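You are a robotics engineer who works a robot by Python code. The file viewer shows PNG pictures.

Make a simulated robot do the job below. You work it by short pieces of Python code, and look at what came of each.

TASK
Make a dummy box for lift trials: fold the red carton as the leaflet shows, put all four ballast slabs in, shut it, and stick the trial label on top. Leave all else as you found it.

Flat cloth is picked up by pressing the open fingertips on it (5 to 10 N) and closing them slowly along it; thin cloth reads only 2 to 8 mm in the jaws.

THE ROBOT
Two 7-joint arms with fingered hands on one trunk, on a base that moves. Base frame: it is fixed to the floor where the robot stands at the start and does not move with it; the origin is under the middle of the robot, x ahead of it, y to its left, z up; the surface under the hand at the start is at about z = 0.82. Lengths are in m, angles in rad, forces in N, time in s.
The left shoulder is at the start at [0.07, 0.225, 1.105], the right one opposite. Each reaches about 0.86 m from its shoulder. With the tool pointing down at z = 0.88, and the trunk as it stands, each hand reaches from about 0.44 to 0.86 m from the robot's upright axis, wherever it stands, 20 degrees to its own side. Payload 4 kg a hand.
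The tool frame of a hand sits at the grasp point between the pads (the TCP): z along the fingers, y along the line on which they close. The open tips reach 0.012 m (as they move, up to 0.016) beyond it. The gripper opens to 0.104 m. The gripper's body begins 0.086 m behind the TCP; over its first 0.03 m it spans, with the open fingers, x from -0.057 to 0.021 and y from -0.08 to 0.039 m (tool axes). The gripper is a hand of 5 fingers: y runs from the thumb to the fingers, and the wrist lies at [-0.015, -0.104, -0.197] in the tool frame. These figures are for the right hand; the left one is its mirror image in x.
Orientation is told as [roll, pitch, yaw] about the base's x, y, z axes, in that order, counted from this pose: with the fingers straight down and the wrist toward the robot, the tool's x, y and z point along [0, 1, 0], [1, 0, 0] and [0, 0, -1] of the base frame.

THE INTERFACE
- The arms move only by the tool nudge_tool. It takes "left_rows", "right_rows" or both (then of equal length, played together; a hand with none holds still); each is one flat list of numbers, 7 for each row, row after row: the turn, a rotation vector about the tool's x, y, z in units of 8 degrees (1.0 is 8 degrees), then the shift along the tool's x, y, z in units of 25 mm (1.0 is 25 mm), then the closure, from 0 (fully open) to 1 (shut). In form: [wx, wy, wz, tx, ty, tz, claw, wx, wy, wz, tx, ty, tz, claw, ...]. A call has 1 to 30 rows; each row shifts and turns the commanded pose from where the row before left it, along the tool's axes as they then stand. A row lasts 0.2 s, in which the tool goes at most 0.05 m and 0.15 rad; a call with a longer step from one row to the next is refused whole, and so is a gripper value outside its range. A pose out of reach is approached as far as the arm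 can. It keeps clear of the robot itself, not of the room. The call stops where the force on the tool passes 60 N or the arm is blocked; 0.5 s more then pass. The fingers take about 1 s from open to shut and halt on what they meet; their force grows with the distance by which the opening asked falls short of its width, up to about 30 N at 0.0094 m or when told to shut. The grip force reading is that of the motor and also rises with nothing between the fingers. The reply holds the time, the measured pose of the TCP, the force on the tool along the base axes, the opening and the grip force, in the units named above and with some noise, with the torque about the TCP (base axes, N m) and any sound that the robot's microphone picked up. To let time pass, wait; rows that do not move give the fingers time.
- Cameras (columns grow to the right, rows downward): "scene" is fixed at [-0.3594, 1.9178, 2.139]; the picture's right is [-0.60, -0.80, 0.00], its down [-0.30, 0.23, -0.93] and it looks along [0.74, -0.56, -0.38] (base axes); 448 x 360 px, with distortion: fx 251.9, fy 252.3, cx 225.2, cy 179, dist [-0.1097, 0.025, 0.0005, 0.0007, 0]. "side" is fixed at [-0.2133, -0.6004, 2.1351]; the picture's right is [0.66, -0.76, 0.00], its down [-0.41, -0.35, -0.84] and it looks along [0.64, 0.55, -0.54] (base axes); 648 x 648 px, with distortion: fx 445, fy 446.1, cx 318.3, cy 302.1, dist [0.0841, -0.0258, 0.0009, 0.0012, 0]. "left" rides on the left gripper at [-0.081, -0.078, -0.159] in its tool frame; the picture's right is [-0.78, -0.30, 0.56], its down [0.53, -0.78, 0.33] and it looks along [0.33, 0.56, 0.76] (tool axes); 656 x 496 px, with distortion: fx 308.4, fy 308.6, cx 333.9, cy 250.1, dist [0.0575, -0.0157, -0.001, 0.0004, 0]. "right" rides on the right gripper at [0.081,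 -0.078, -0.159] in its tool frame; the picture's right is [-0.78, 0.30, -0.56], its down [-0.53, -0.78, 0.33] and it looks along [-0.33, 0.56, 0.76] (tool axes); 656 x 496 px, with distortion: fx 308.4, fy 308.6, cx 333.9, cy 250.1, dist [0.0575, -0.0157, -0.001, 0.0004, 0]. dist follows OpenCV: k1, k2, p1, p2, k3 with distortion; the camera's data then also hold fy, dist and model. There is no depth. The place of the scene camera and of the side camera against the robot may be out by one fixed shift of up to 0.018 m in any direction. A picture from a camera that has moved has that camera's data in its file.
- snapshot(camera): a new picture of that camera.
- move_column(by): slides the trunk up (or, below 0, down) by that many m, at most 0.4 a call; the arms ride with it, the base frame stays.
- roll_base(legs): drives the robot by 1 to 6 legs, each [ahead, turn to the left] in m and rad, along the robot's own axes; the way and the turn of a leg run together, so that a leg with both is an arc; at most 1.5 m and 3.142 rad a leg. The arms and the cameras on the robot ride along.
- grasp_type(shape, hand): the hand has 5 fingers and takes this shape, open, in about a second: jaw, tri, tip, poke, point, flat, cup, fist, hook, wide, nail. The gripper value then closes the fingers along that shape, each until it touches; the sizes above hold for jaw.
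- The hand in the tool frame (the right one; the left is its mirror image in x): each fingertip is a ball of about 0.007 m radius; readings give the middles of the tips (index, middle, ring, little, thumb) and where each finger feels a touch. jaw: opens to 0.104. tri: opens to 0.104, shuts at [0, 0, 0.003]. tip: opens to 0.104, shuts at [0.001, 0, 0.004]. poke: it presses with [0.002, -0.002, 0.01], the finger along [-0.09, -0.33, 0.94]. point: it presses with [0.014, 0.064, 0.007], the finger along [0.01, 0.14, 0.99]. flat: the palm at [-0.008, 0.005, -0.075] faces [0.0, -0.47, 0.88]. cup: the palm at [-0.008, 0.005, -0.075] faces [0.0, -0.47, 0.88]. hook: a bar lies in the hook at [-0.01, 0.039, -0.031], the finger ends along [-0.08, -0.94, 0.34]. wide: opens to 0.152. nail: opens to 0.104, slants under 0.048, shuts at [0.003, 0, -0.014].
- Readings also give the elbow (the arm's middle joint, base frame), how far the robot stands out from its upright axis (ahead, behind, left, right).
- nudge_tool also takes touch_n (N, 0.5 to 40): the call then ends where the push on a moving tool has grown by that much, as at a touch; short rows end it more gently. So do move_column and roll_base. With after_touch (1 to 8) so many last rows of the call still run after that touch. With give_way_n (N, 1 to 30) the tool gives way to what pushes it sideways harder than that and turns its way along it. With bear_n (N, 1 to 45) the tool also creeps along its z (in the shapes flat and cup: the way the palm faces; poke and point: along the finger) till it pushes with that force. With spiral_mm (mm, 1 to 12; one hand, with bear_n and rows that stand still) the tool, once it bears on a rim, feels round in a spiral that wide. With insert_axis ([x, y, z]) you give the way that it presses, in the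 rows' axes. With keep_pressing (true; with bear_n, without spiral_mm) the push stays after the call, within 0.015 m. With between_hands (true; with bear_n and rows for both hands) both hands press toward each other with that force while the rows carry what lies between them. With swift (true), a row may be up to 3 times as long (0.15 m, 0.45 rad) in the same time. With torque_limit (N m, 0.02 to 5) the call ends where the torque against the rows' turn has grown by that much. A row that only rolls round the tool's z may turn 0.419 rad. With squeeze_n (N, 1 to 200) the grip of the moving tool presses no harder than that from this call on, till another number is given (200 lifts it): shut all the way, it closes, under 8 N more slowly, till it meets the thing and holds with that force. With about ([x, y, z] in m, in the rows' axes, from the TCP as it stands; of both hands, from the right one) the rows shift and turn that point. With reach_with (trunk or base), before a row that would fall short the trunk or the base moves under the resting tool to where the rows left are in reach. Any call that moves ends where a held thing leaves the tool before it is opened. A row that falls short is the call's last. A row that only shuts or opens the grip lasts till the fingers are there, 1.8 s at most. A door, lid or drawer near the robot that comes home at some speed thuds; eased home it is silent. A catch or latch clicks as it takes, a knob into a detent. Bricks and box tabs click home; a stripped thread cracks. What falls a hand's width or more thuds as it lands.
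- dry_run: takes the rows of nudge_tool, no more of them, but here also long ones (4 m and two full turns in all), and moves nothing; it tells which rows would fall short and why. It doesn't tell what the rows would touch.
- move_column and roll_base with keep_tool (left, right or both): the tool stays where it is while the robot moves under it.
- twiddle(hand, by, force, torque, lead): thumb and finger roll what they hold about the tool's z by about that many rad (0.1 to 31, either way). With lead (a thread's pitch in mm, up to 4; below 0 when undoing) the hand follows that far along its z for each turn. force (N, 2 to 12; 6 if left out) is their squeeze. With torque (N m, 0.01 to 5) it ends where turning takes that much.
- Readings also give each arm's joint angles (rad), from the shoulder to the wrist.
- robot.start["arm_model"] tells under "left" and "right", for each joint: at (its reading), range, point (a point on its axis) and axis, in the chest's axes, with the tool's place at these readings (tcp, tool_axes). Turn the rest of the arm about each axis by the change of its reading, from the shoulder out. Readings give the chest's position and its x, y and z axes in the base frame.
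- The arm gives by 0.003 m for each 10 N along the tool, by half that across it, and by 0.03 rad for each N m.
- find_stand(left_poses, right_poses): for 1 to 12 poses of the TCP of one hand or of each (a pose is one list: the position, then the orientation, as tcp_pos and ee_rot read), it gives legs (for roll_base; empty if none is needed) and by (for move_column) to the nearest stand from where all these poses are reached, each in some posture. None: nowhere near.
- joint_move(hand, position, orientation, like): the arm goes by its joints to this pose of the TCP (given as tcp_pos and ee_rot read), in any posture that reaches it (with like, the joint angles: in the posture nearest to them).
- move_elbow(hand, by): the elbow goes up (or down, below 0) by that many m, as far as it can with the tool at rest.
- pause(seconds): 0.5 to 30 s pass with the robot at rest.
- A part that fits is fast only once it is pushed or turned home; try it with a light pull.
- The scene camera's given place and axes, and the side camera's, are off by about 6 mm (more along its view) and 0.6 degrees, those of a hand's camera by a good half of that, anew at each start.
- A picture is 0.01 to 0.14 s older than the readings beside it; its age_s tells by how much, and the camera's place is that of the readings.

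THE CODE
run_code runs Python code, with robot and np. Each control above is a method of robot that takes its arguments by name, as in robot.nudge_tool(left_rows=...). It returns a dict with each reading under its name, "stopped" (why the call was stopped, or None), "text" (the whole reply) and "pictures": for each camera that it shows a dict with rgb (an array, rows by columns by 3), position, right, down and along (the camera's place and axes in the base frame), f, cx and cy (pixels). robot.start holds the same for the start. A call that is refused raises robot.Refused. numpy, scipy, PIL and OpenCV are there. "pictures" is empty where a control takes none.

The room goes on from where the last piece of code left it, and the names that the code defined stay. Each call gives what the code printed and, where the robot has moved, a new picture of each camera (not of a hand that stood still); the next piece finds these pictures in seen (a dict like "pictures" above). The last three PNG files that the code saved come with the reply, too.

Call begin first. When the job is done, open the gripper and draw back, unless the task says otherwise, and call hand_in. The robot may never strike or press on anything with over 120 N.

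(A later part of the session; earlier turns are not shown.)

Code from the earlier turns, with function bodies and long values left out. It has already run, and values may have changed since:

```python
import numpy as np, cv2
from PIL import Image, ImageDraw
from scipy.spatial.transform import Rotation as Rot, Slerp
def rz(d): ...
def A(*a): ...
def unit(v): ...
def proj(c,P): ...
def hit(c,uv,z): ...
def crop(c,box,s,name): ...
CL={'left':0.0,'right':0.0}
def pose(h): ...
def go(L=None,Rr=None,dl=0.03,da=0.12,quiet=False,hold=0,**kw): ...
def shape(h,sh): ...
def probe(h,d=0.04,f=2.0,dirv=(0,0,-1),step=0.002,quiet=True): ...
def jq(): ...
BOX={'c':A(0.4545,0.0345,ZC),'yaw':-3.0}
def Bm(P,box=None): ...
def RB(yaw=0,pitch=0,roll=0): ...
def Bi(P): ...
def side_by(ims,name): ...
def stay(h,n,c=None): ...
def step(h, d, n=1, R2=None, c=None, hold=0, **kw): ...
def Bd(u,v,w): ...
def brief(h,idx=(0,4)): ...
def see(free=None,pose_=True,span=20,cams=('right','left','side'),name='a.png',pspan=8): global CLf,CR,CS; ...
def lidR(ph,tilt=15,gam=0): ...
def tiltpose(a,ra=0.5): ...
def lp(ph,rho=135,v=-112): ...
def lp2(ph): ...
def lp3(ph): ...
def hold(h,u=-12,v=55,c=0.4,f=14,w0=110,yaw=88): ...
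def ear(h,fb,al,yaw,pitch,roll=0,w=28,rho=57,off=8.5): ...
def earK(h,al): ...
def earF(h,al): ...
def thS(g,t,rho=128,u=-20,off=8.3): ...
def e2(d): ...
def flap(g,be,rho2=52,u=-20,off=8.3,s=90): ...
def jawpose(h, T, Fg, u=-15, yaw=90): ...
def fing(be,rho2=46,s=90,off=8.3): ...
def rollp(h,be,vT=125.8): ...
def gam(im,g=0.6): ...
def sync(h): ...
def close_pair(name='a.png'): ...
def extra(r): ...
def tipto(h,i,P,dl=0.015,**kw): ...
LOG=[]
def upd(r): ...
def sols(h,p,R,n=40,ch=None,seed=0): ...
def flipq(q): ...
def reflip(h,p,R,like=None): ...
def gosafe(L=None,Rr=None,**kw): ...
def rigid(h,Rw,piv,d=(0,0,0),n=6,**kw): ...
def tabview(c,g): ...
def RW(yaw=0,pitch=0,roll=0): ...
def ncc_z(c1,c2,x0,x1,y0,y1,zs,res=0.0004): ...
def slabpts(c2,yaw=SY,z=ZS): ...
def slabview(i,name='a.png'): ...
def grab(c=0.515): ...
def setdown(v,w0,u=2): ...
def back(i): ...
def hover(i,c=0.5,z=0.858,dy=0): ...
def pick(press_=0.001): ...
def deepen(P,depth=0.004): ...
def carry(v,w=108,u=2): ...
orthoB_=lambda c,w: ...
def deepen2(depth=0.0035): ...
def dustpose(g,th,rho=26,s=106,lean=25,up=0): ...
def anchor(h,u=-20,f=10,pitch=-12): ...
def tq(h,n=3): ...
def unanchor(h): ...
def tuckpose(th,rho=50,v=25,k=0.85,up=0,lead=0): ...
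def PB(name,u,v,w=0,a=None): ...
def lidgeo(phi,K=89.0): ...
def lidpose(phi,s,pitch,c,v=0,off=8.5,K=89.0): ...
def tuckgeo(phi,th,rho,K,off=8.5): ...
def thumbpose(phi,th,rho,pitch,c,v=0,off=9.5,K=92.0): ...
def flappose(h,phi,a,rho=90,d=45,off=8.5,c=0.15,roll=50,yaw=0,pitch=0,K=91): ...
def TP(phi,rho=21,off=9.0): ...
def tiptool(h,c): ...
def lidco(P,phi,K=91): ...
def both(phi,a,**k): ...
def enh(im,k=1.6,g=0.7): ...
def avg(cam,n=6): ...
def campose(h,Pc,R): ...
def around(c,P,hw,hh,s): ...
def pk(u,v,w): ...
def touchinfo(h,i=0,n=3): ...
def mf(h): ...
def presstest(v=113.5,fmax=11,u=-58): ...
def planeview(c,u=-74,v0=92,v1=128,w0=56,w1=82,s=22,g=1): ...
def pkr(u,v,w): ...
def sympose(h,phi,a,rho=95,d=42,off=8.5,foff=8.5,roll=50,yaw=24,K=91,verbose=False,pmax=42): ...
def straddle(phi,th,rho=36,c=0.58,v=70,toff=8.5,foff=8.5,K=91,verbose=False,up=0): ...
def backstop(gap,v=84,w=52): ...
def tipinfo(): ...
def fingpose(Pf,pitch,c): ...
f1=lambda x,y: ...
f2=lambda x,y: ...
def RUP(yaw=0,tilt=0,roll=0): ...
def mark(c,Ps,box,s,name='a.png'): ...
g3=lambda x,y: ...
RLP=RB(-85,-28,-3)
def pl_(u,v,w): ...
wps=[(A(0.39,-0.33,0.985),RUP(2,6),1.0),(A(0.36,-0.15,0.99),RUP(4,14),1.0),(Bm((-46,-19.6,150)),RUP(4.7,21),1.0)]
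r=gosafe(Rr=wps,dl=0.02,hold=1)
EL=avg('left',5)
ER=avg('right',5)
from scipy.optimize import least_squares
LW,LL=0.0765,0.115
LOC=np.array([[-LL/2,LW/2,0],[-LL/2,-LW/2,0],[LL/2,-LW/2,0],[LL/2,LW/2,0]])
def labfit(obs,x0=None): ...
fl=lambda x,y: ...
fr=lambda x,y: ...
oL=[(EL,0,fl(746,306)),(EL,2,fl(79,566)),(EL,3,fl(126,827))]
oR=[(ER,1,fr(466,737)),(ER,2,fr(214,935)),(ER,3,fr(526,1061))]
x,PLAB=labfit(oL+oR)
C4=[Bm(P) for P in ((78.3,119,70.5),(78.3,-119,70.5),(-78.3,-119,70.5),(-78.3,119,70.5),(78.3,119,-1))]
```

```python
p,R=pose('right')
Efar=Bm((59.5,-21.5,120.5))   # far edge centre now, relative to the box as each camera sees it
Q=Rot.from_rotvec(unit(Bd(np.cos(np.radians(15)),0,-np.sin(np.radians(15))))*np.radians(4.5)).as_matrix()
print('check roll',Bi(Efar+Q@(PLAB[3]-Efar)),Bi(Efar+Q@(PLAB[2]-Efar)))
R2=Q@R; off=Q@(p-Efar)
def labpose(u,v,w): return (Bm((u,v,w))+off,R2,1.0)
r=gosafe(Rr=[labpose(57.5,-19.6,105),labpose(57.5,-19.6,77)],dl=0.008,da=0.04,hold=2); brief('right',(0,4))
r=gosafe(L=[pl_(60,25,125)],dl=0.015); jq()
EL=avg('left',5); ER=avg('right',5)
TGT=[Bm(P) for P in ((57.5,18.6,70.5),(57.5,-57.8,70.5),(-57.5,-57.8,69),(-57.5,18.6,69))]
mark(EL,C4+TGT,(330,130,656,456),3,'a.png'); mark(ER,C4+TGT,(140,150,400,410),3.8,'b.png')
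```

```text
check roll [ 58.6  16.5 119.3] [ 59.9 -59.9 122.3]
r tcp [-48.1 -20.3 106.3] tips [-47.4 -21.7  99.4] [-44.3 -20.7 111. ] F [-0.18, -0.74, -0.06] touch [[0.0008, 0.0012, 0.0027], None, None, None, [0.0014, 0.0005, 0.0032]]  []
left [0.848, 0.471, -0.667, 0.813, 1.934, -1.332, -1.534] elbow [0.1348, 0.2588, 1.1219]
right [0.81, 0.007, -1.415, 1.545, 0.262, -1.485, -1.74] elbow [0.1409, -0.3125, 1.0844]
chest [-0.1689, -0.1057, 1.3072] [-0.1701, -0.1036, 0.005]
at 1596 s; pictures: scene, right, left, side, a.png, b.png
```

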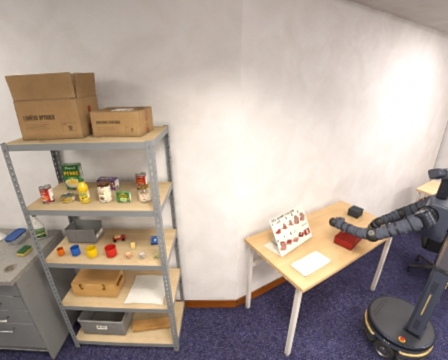

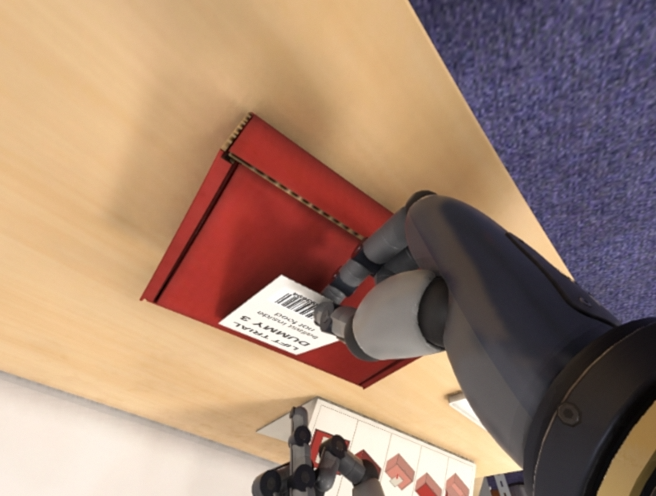

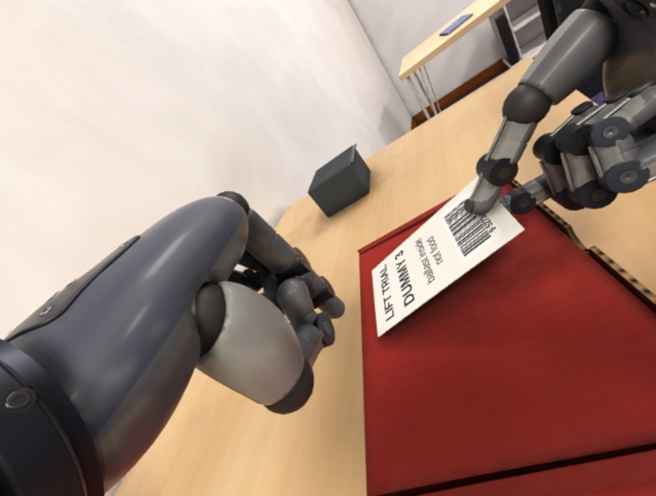

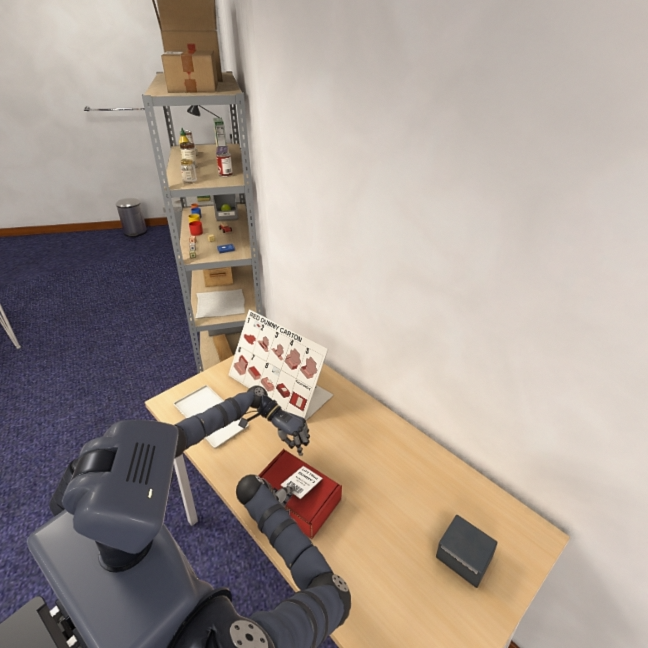

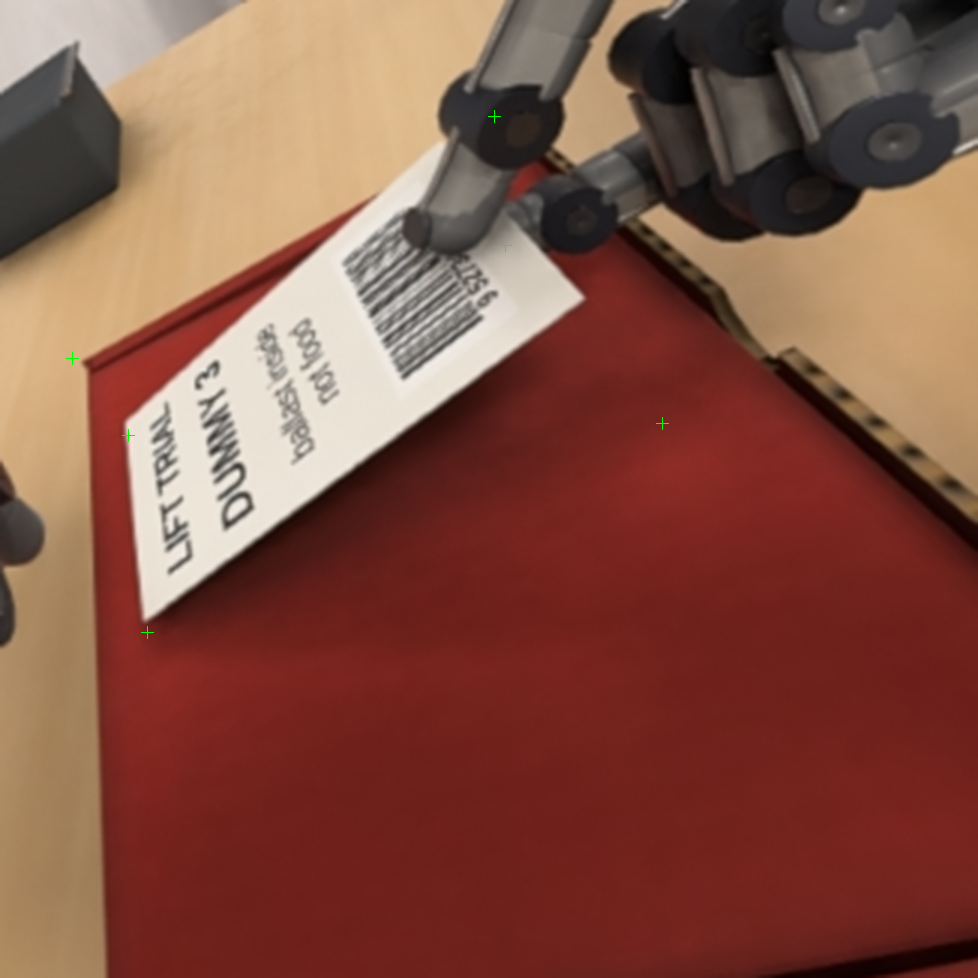

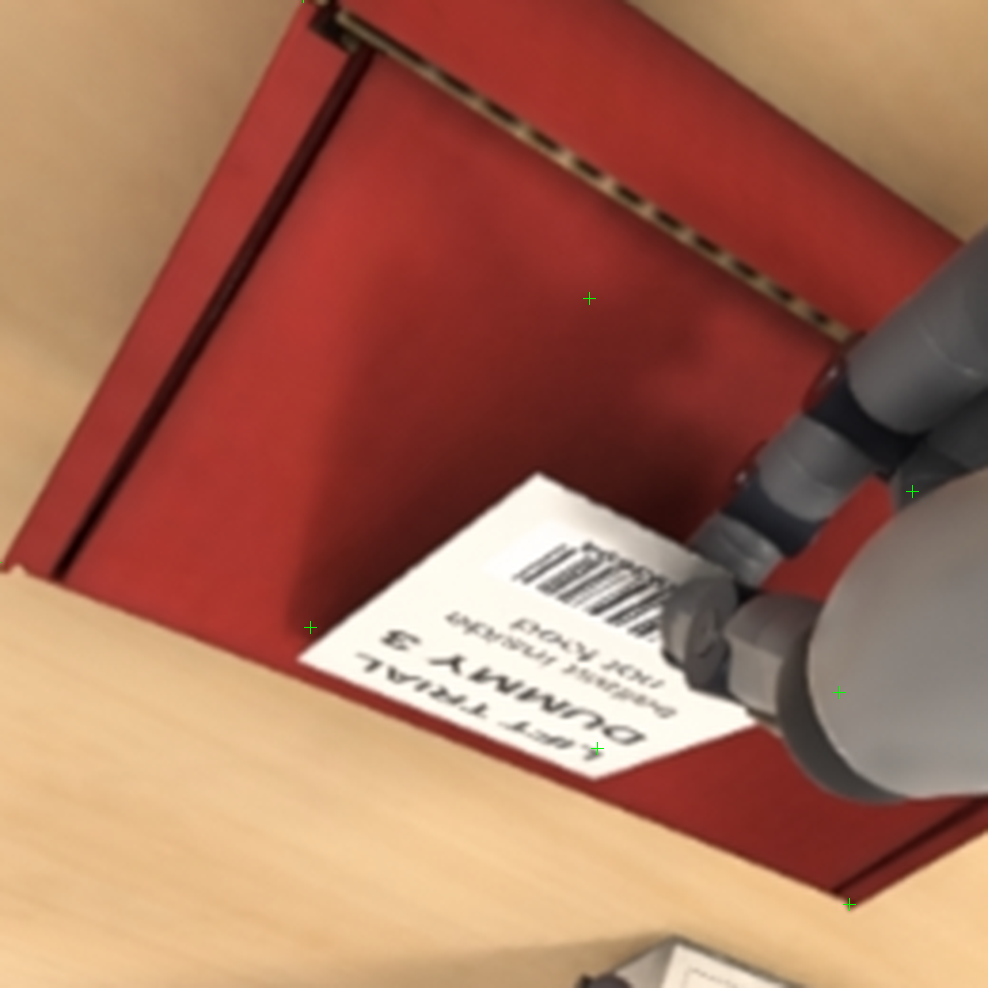

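```python
r=gosafe(Rr=[labpose(54,-19.6,76)],dl=0.002,hold=2)
for w in (72.5,69.5):
    r=gosafe(Rr=[labpose(54,-19.6,w)],dl=0.0015,hold=3); brief('right',(0,4))
EL=avg('left',5); ER=avg('right',5)
mark(EL,C4+TGT,(330,130,656,456),3,'a.png'); mark(ER,C4+TGT,(130,150,390,410),3.8,'b.png'); print(LOG[-2:])
```

```text
r tcp [-50.3 -21.3 100.9] tips [-49.6 -22.7  94. ] [-46.5 -21.7 105.7] F [-0.17, 0.31, -0.02] touch [[0.001, 0.0008, 0.0025], None, None, None, [0.0004, -0.0001, 0.003]]  []
r tcp [-50.8 -21.6 100.3] tips [-50.2 -22.9  93.4] [-47. -22. 105.] F [0.05, 0.21, 0.0] touch [[0.0012, 0.001, 0.003], None, None, None, [0.0012, -0.0001, 0.003]]  []
[(1198.2, ['heard: click, click']), (1431.0, ['left hand out of reach, approached as far as the arm can: row 1'])]
at 1600 s; pictures: scene, right, side, a.png, b.png
```

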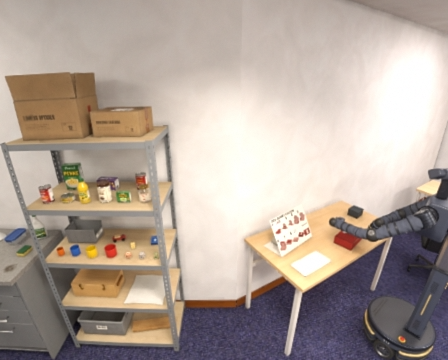

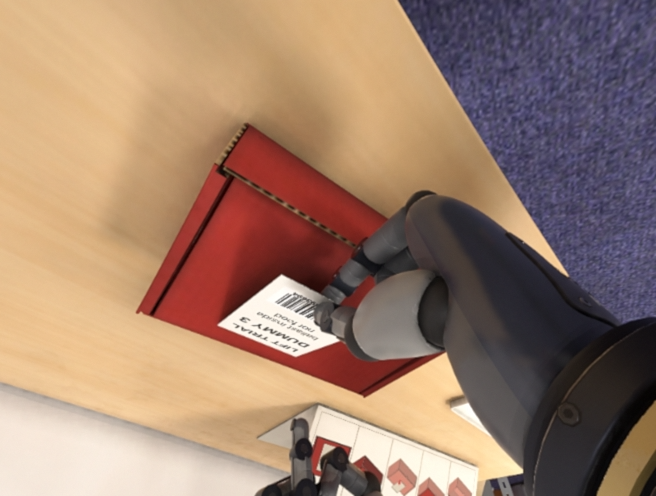

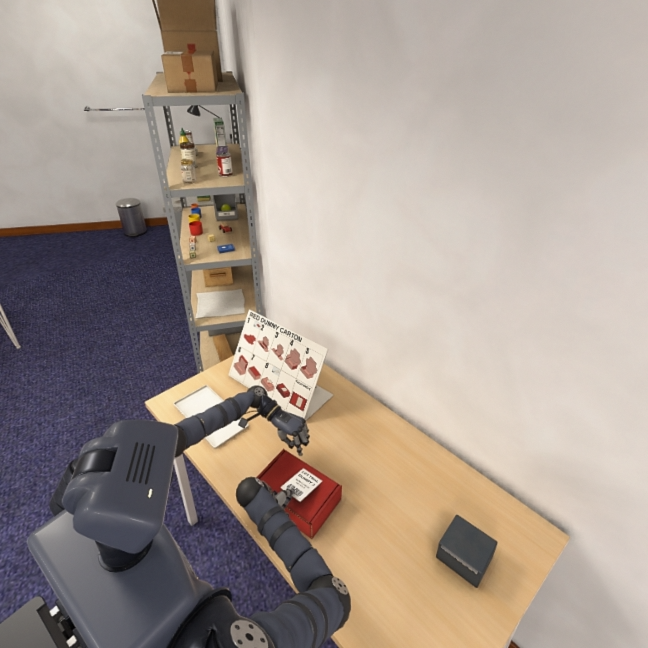

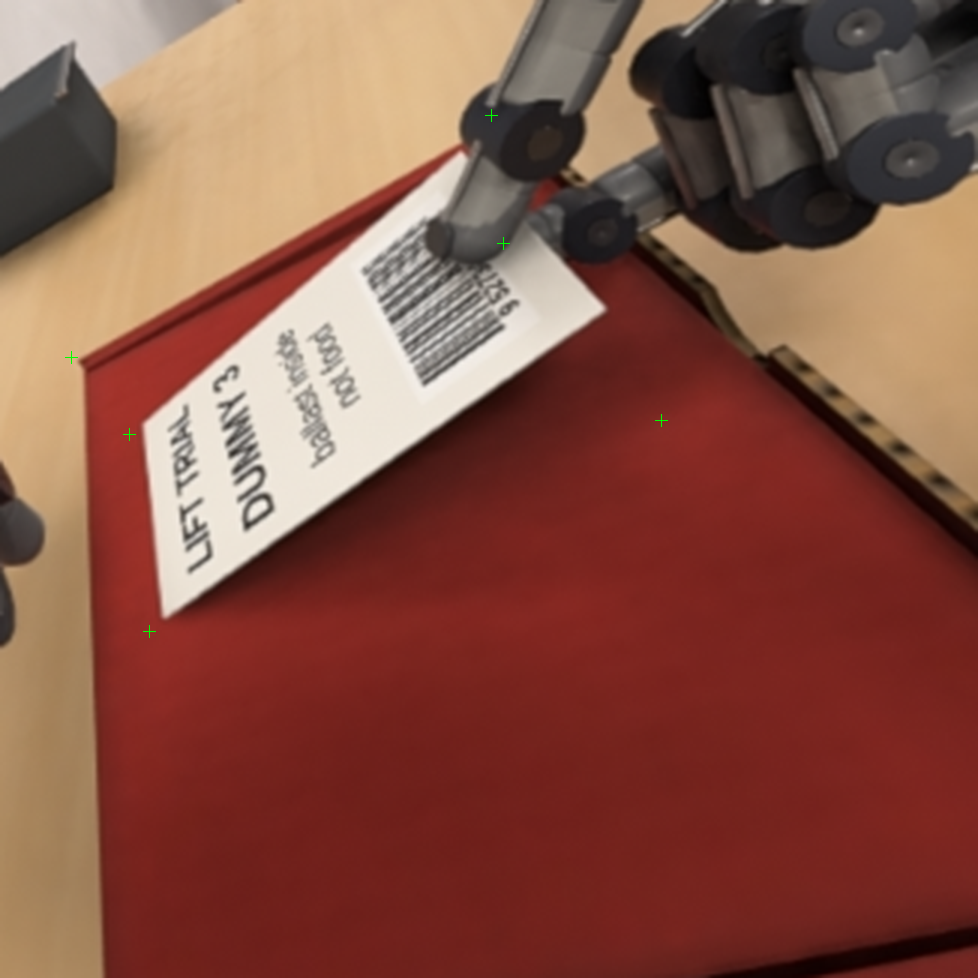

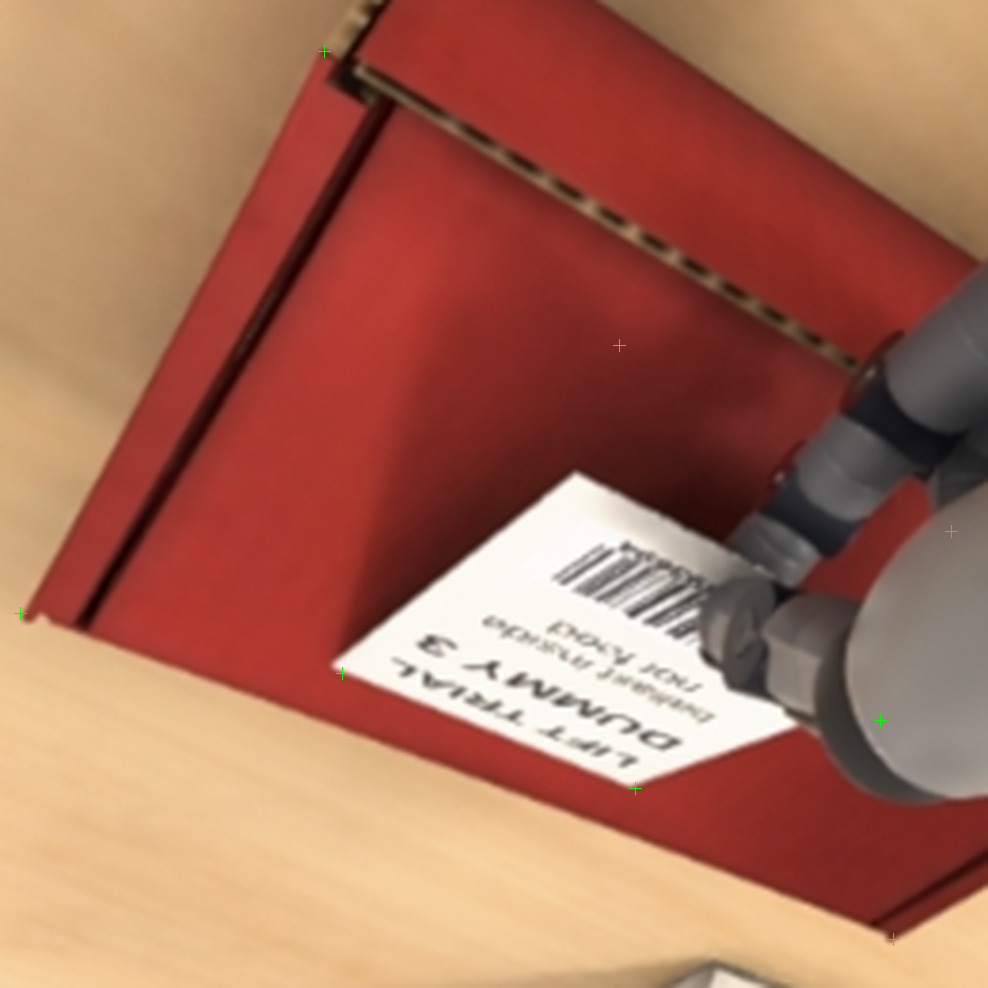

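```python
r=gosafe(Rr=[labpose(54,-19.6,74)],dl=0.002,hold=1); r=gosafe(Rr=[labpose(54.5,-16.5,74)],dl=0.002,hold=1); r=gosafe(Rr=[labpose(54.5,-16.5,69)],dl=0.002,hold=2); brief('right',(0,4))
r=gosafe(L=[pl_(44,-20,110),pl_(44,-20,90)],dl=0.01); brief('left',(0,)); jq()
EL=avg('left',3); ER=avg('right',3)
side_by([mark(EL,C4+TGT,(290,130,620,460),2.5,'a.png'),mark(ER,C4+TGT,(130,150,390,410),3.2,'a.png')],'a.png')
```

```text
r tcp [-50.8 -19.   97.1] tips [-49.4 -20.9  90.8] [-47.  -20.4 101. ] F [-0.09, 0.54, 0.24] touch [[0.0013, 0.0012, 0.0029], None, None, None, [0.0011, 0.0011, 0.0024]]  []
l tcp [ 47.6 -13.8  89.8] tips [ 45.8 -16.   87.8] F [0.1, -0.4, -0.4] touch None  []
left [0.792, 0.412, -0.714, 0.838, 1.929, -1.229, -1.548] elbow [0.1332, 0.2394, 1.1014]
right [0.798, 0.003, -1.426, 1.532, 0.25, -1.473, -1.73] elbow [0.1365, -0.313, 1.0775]
chest [-0.1688, -0.1057, 1.3067] [-0.1701, -0.1036, 0.005]
at 1604 s; pictures: scene, right, left, side, a.png
```

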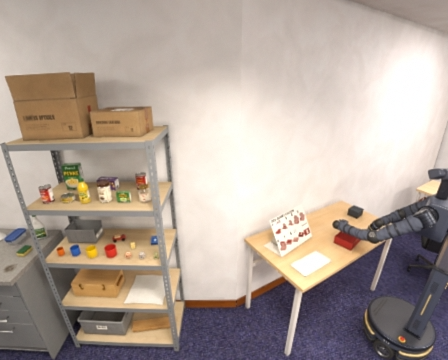

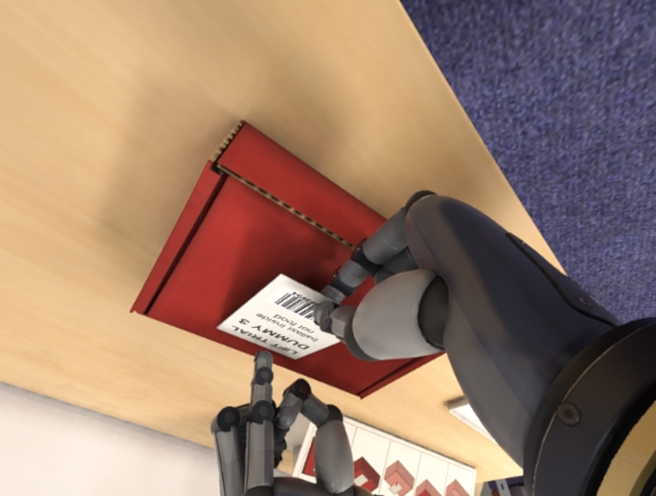

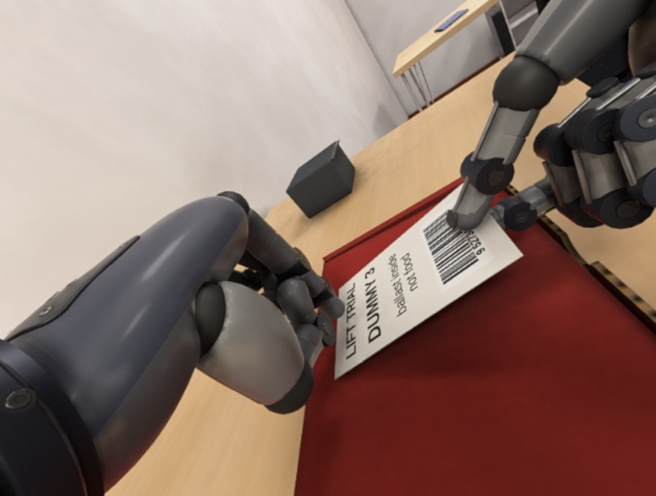

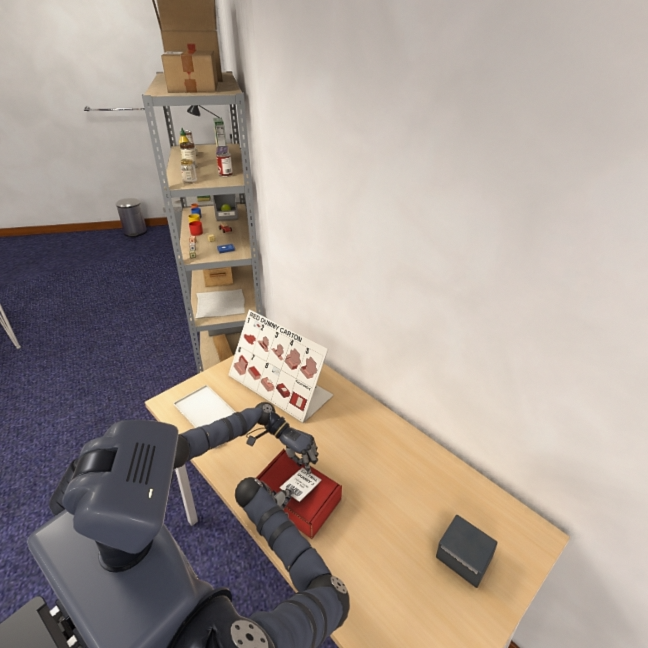

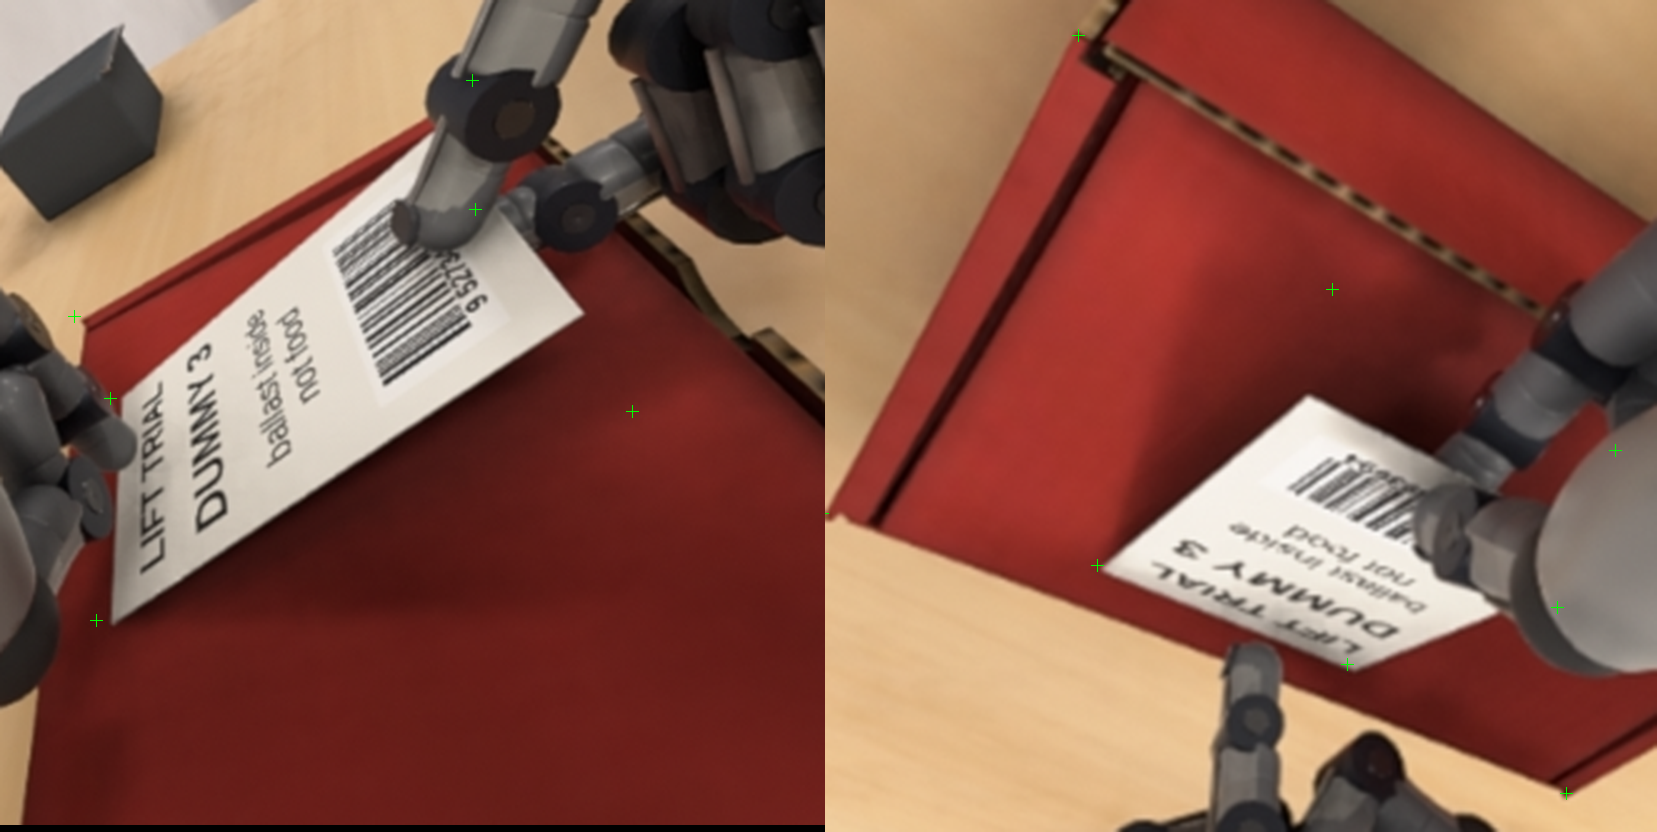

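```python
r=probe('left',0.014,1.5); brief('left',(0,))
r=upd(robot.nudge_tool(left_rows=stay('left',5),bear_n=3,keep_pressing=True)); brief('left',(0,)); brief('right',(0,4))
EL=avg('left',3)
r=upd(robot.nudge_tool(right_rows=stay('right',4,0.93),squeeze_n=200)); brief('right',(0,4)); brief('left',(0,))
EL2=avg('left',3)
side_by([mark(EL,TGT,(290,130,620,460),2.5,'a.png'),mark(EL2,TGT,(290,130,620,460),2.5,'a.png')],'a.png')
```

```text
l tcp [ 47.1 -13.5  79.6] tips [ 45.5 -15.4  76.2] F [0.4, 0.2, 0.5] touch [[-0.0031, -0.0036, 0.0079], None, None, None, None] stopped in row 7 (left hand): the force on the tool changed by as much as was asked; the commanded pose now lies on the row's line, as far along as the tool got []
l tcp [ 46.7 -13.3  80.8] tips [ 44.8 -17.8  78.3] F [0.12, 0.24, 2.11] touch [[-0.0034, 0.0002, 0.0096], None, None, None, None]  []
r tcp [-51.2 -19.   97.1] tips [-49.9 -20.5  90.8] [-46.4 -19.5 101.3] F [-0.2, -0.21, -0.11] touch [[0.0007, 0.001, 0.0035], None, None, None, [0.0005, 0.0009, 0.002]]  []
r tcp [-51.1 -19.1  97.1] tips [-51.1 -19.1  85.5] [-45.1 -19.3 104.1] F [-0.13, -0.19, -0.05] touch [[0.0013, 0.0039, 0.0026], None, None, None, None]  []
l tcp [ 46.5 -15.   79.6] tips [ 43.9 -15.6  76.8] F [0.28, -0.35, 2.79] touch [[-0.0038, -0.0012, 0.0084], None, None, None, None]  []
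at 1609 s; pictures: scene, right, left, side, a.png
```

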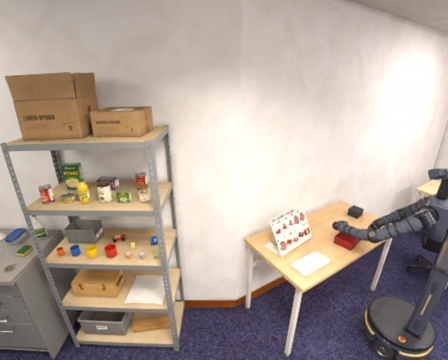

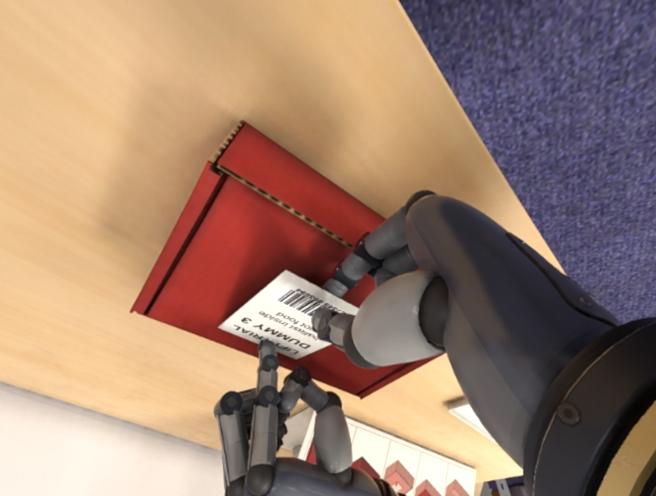

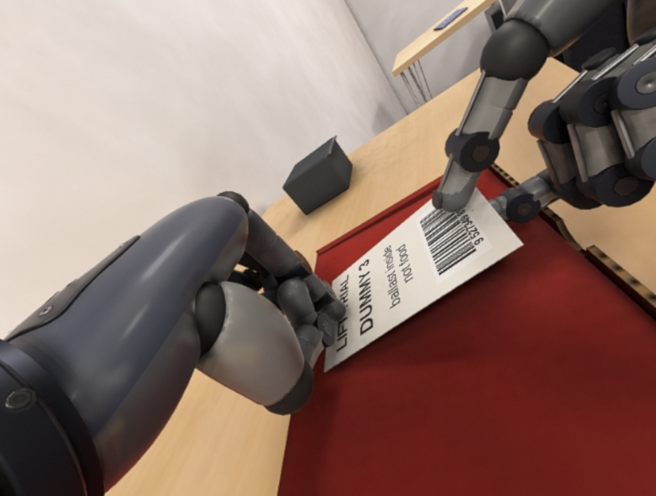

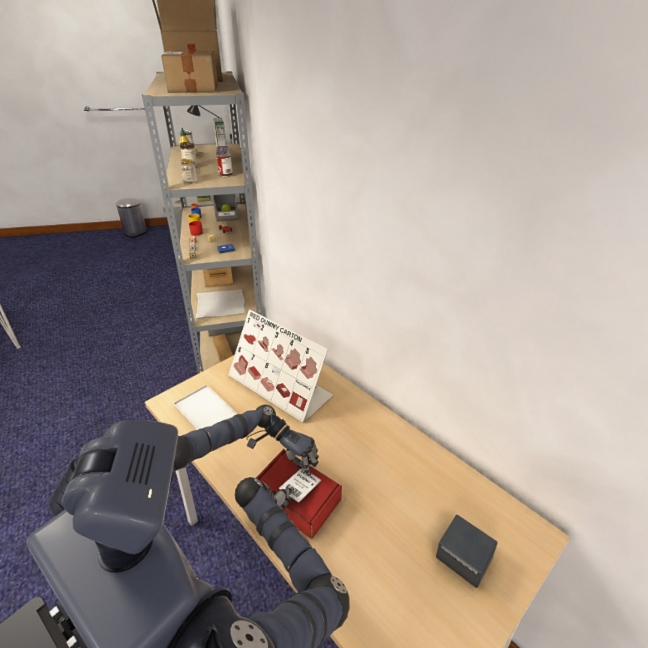

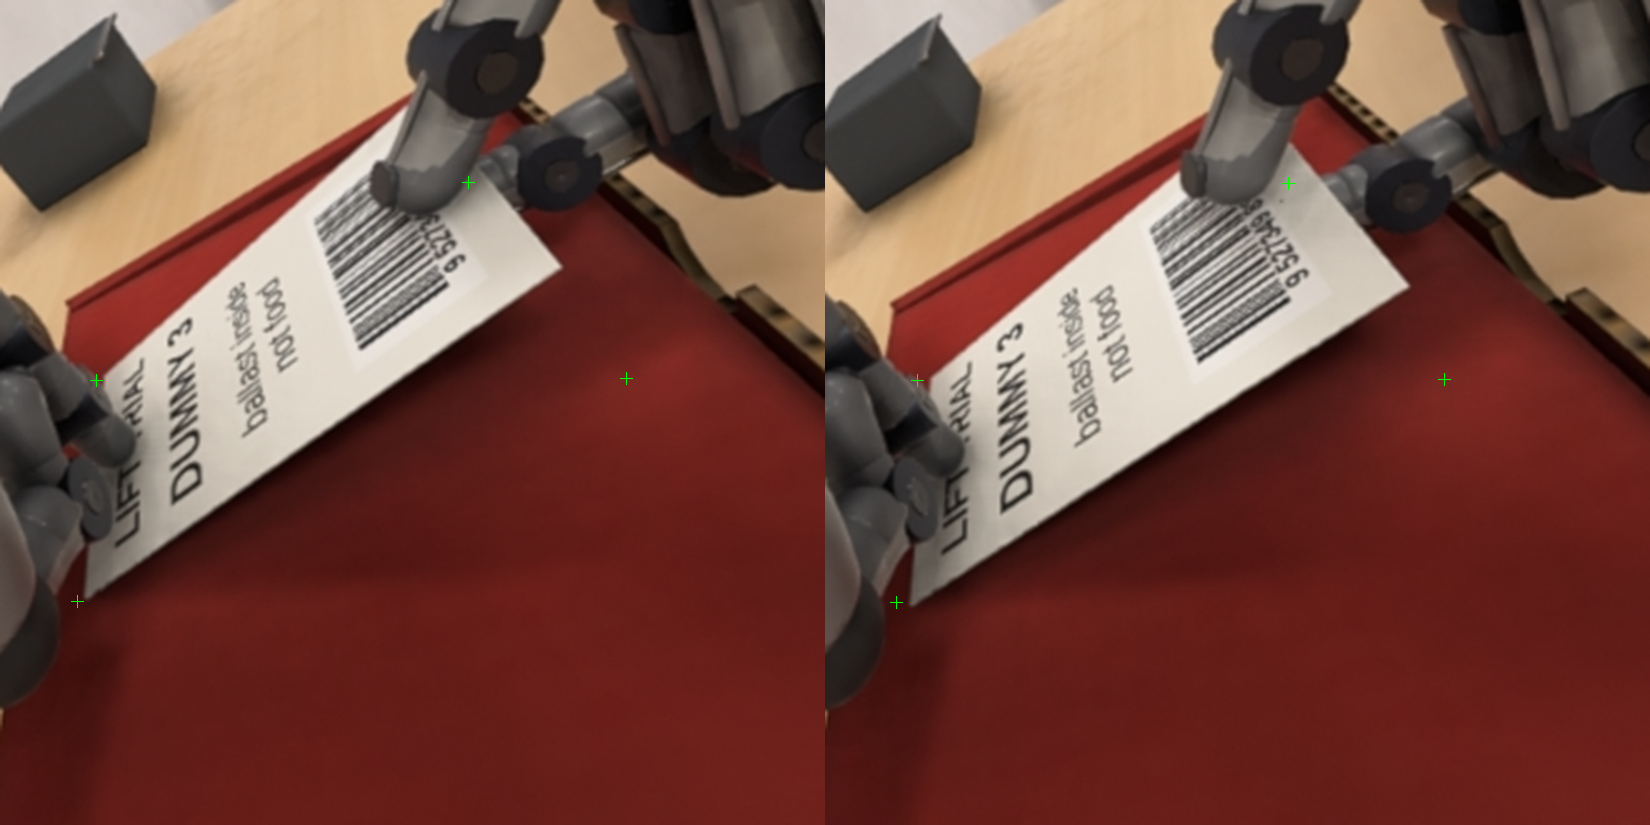

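```python
r=step('right',Bd(-12,0,0),6,hold=1); brief('right',(0,4)); brief('left',(0,))
r=step('right',Bd(-22,0,0),8,hold=2); brief('right',(0,4)); brief('left',(0,))
r=step('right',Bd(-20,0,25),3,hold=1)
EL=avg('left',3); ER=avg('right',3)
side_by([mark(EL,C4+TGT,(290,130,620,460),2.5,'a.png'),mark(ER,C4+TGT,(130,150,400,420),3.05,'a.png')],'a.png')
```

```text
r tcp [-62.5 -18.1  94.6] tips [-62.7 -18.5  83.9] [-56.5 -18.4 101.6] F [-0.8, -0.4, -0.6] touch [[0.0019, 0.0052, 0.0077], None, None, None, None]  []
l tcp [ 45.8 -15.   79.9] tips [ 44.1 -18.6  77.5] F [0.4, 0.4, 2.7] touch [[-0.0043, 0.0029, 0.0106], None, None, None, None]  []
r tcp [-85.6 -19.2  96.5] tips [-86.1 -20.3  84.4] [-78.7 -20.2 106.9] F [0.08, 0.03, 0.26] touch None  []
l tcp [ 46.9 -13.6  76.9] tips [ 45.3 -17.3  74.4] F [-0.5, 0.55, 2.6] touch [[-0.0011, 0.0013, 0.0089], None, None, None, None]  []
at 1615 s; pictures: scene, right, left, side, a.png
```

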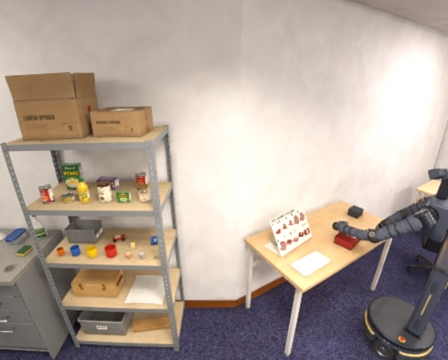

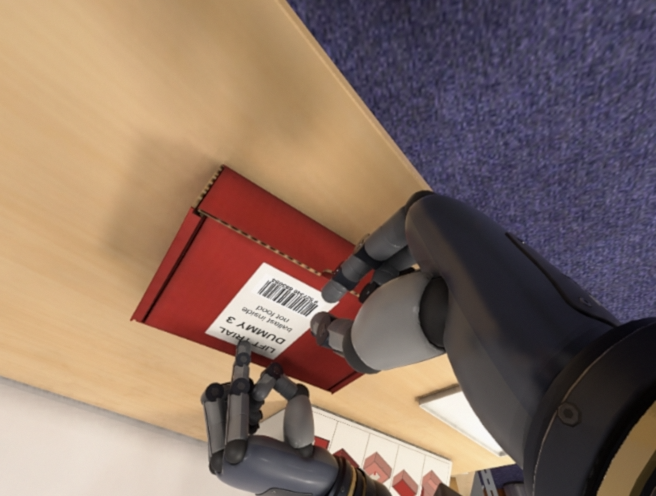

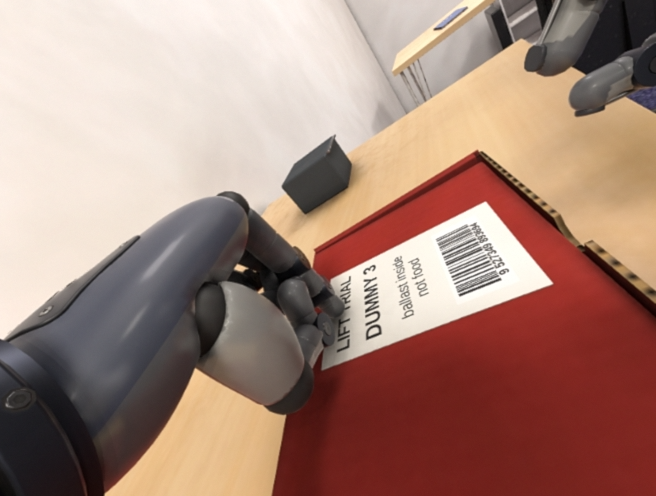

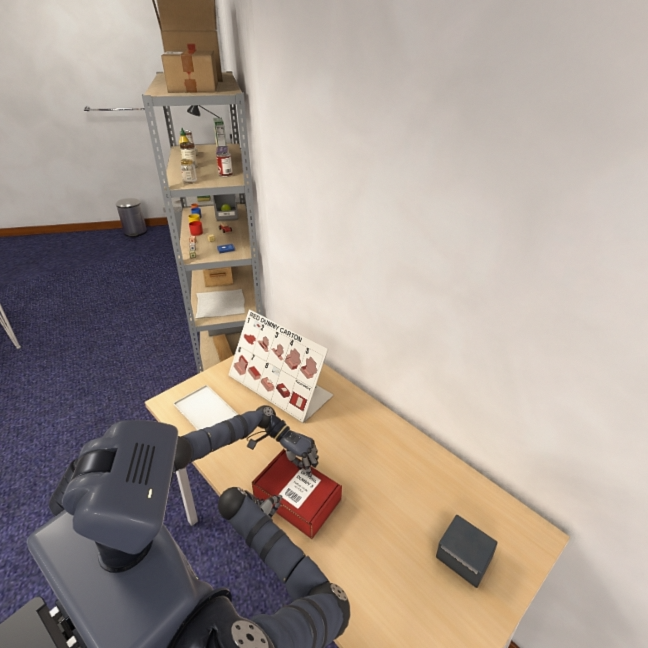

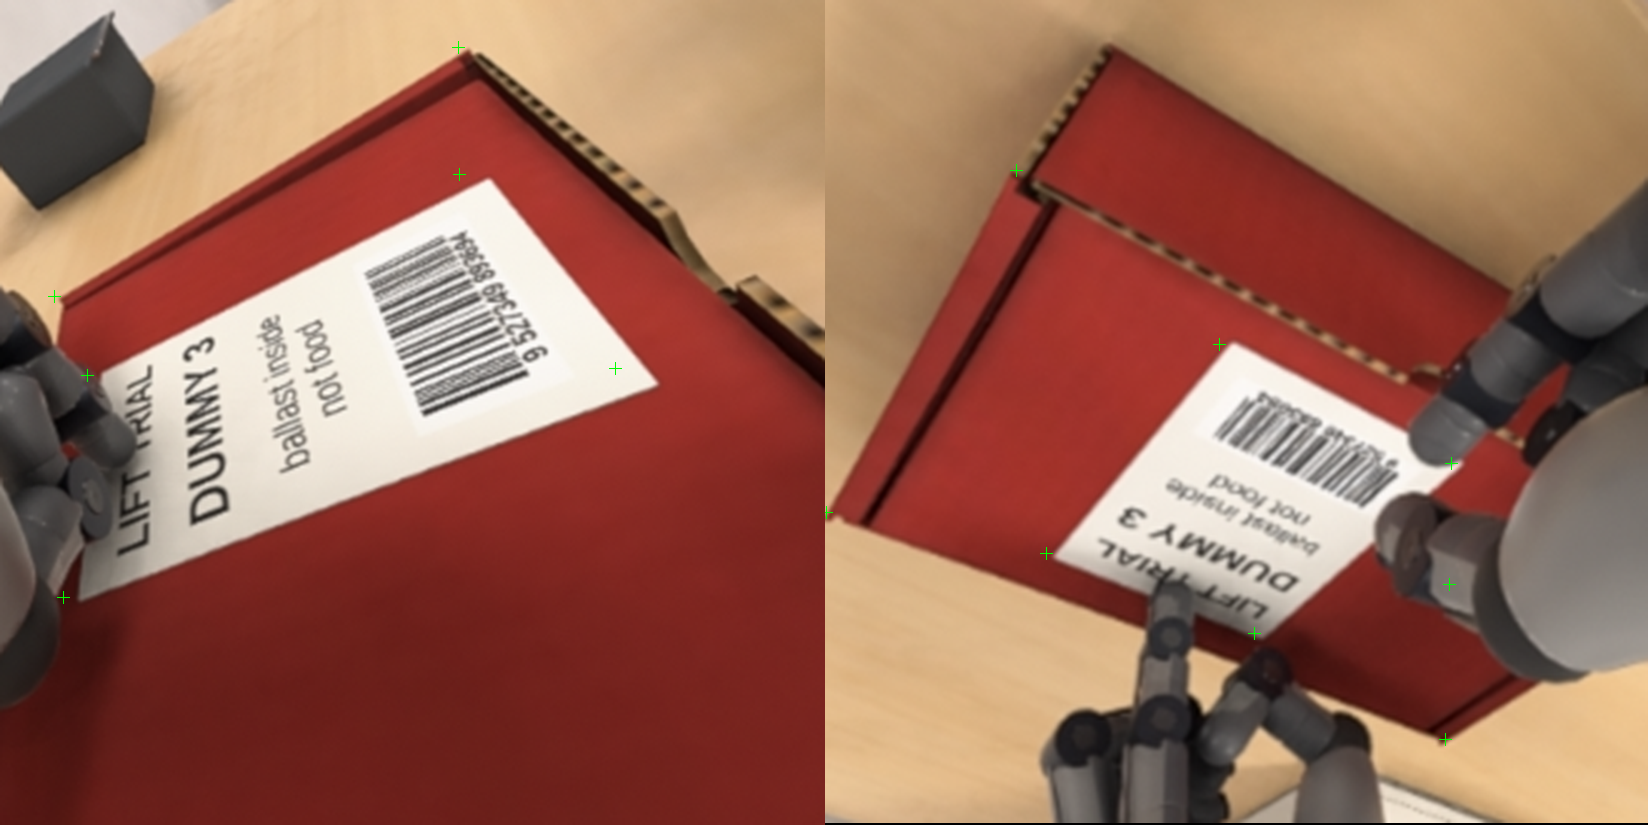

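```python
import inspect
c=avg('right',3); Image.fromarray(c['rgb']).save('a.png')
c2=avg('left',3); Image.fromarray(c2['rgb']).save('b.png')
c3=avg('side',3); 
q=proj(c3,np.array([Bm((0,0,70))]))[0]; print(q)
crop(c3,(int(q[0]-90),int(q[1]-70),int(q[0]+90),int(q[1]+70)),5,'c.png')
brief('left',(0,)); brief('right')
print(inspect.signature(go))
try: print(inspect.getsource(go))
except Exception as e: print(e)
```

```text
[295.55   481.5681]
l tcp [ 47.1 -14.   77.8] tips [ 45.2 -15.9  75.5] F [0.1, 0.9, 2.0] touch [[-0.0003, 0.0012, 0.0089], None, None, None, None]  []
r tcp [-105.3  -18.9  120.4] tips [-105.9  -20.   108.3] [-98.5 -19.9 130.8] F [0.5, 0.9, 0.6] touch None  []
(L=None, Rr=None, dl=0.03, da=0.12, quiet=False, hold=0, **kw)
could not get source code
at 1615 s; pictures: a.png, b.png, c.png
```

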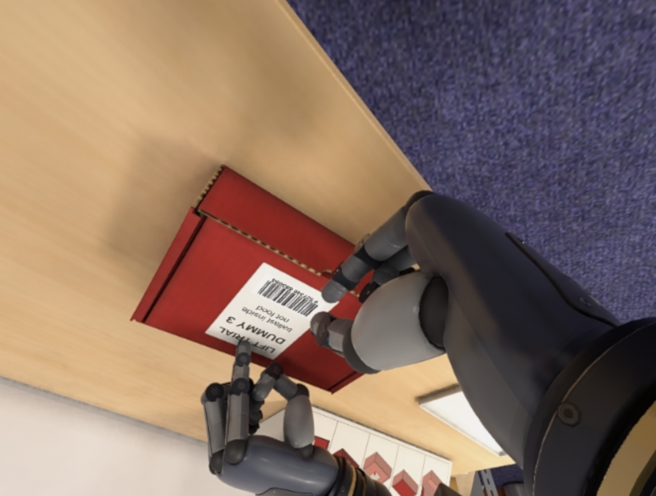

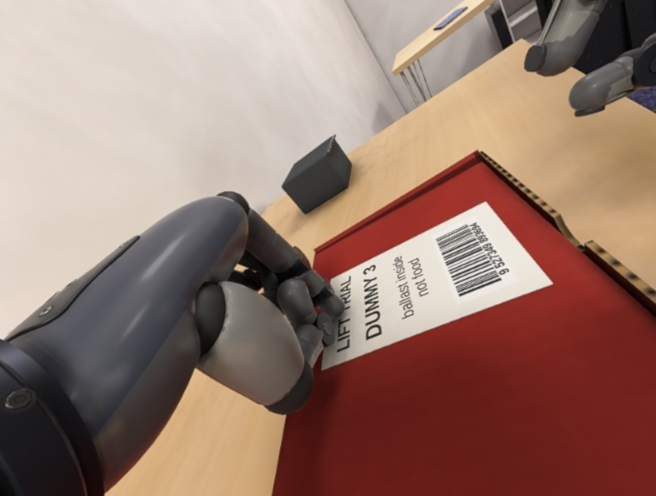

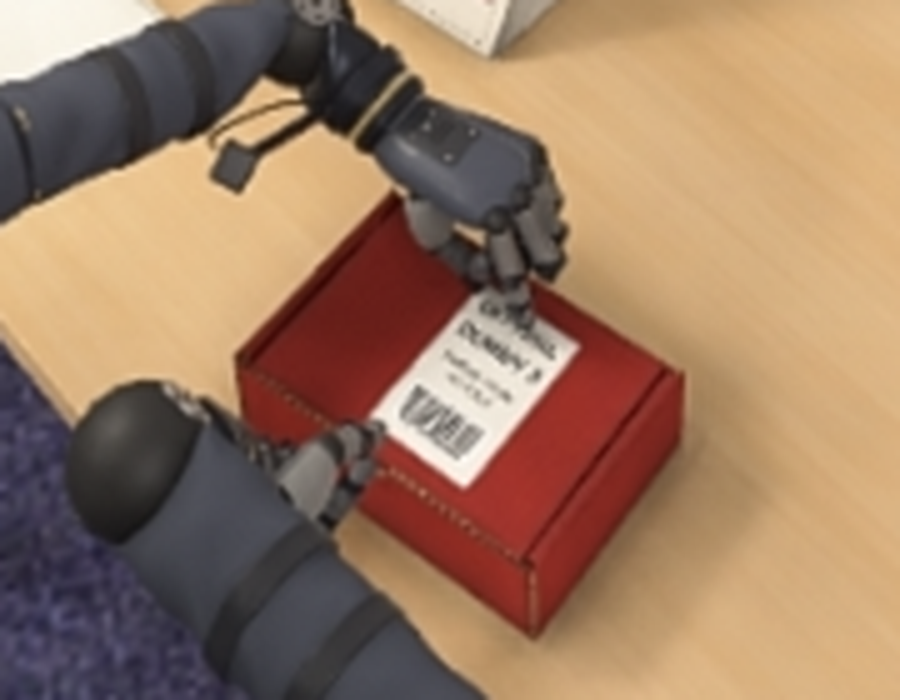

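```python
print('finger dir',RLP@A(0.09,-0.33,0.94))
p,R=pose('right')
gosafe(Rr=[(p+Bd(-5,-60,25)*0.001 if np.linalg.norm(Bd(1,0,0))<0.5 else p+np.array(Bd(-5,-60,25)),R,CL['right'])],dl=0.015) if False else None
print(Bd(1,0,0))
```

```text
finger dir [ 0.0656 -0.1425 -0.9879]
[0.001  0.0001 0.    ]
at 1615 s; pictures: none, as the robot has not moved
```

```python
p,R=pose('right')
gosafe(Rr=[(p+Bd(-5,-60,25),R,CL['right'])],dl=0.015)
brief('right')
upd(robot.nudge_tool(left_rows=stay('left',10),bear_n=9))
brief('left',(0,))
```

```text
r tcp [-109.4  -80.3  145.9] tips [-110.   -81.3  133.8] [-102.6  -81.3  156.3] F [-0.1, 0.9, 0.3] touch None  []
l tcp [ 47.  -15.   75.1] tips [ 44.6 -16.8  72.8] F [-0.95, 0.55, 8.04] touch [[-0.0009, 0.0006, 0.0088], None, None, None, None]  []
at 1619 s; pictures: scene, right, side
```

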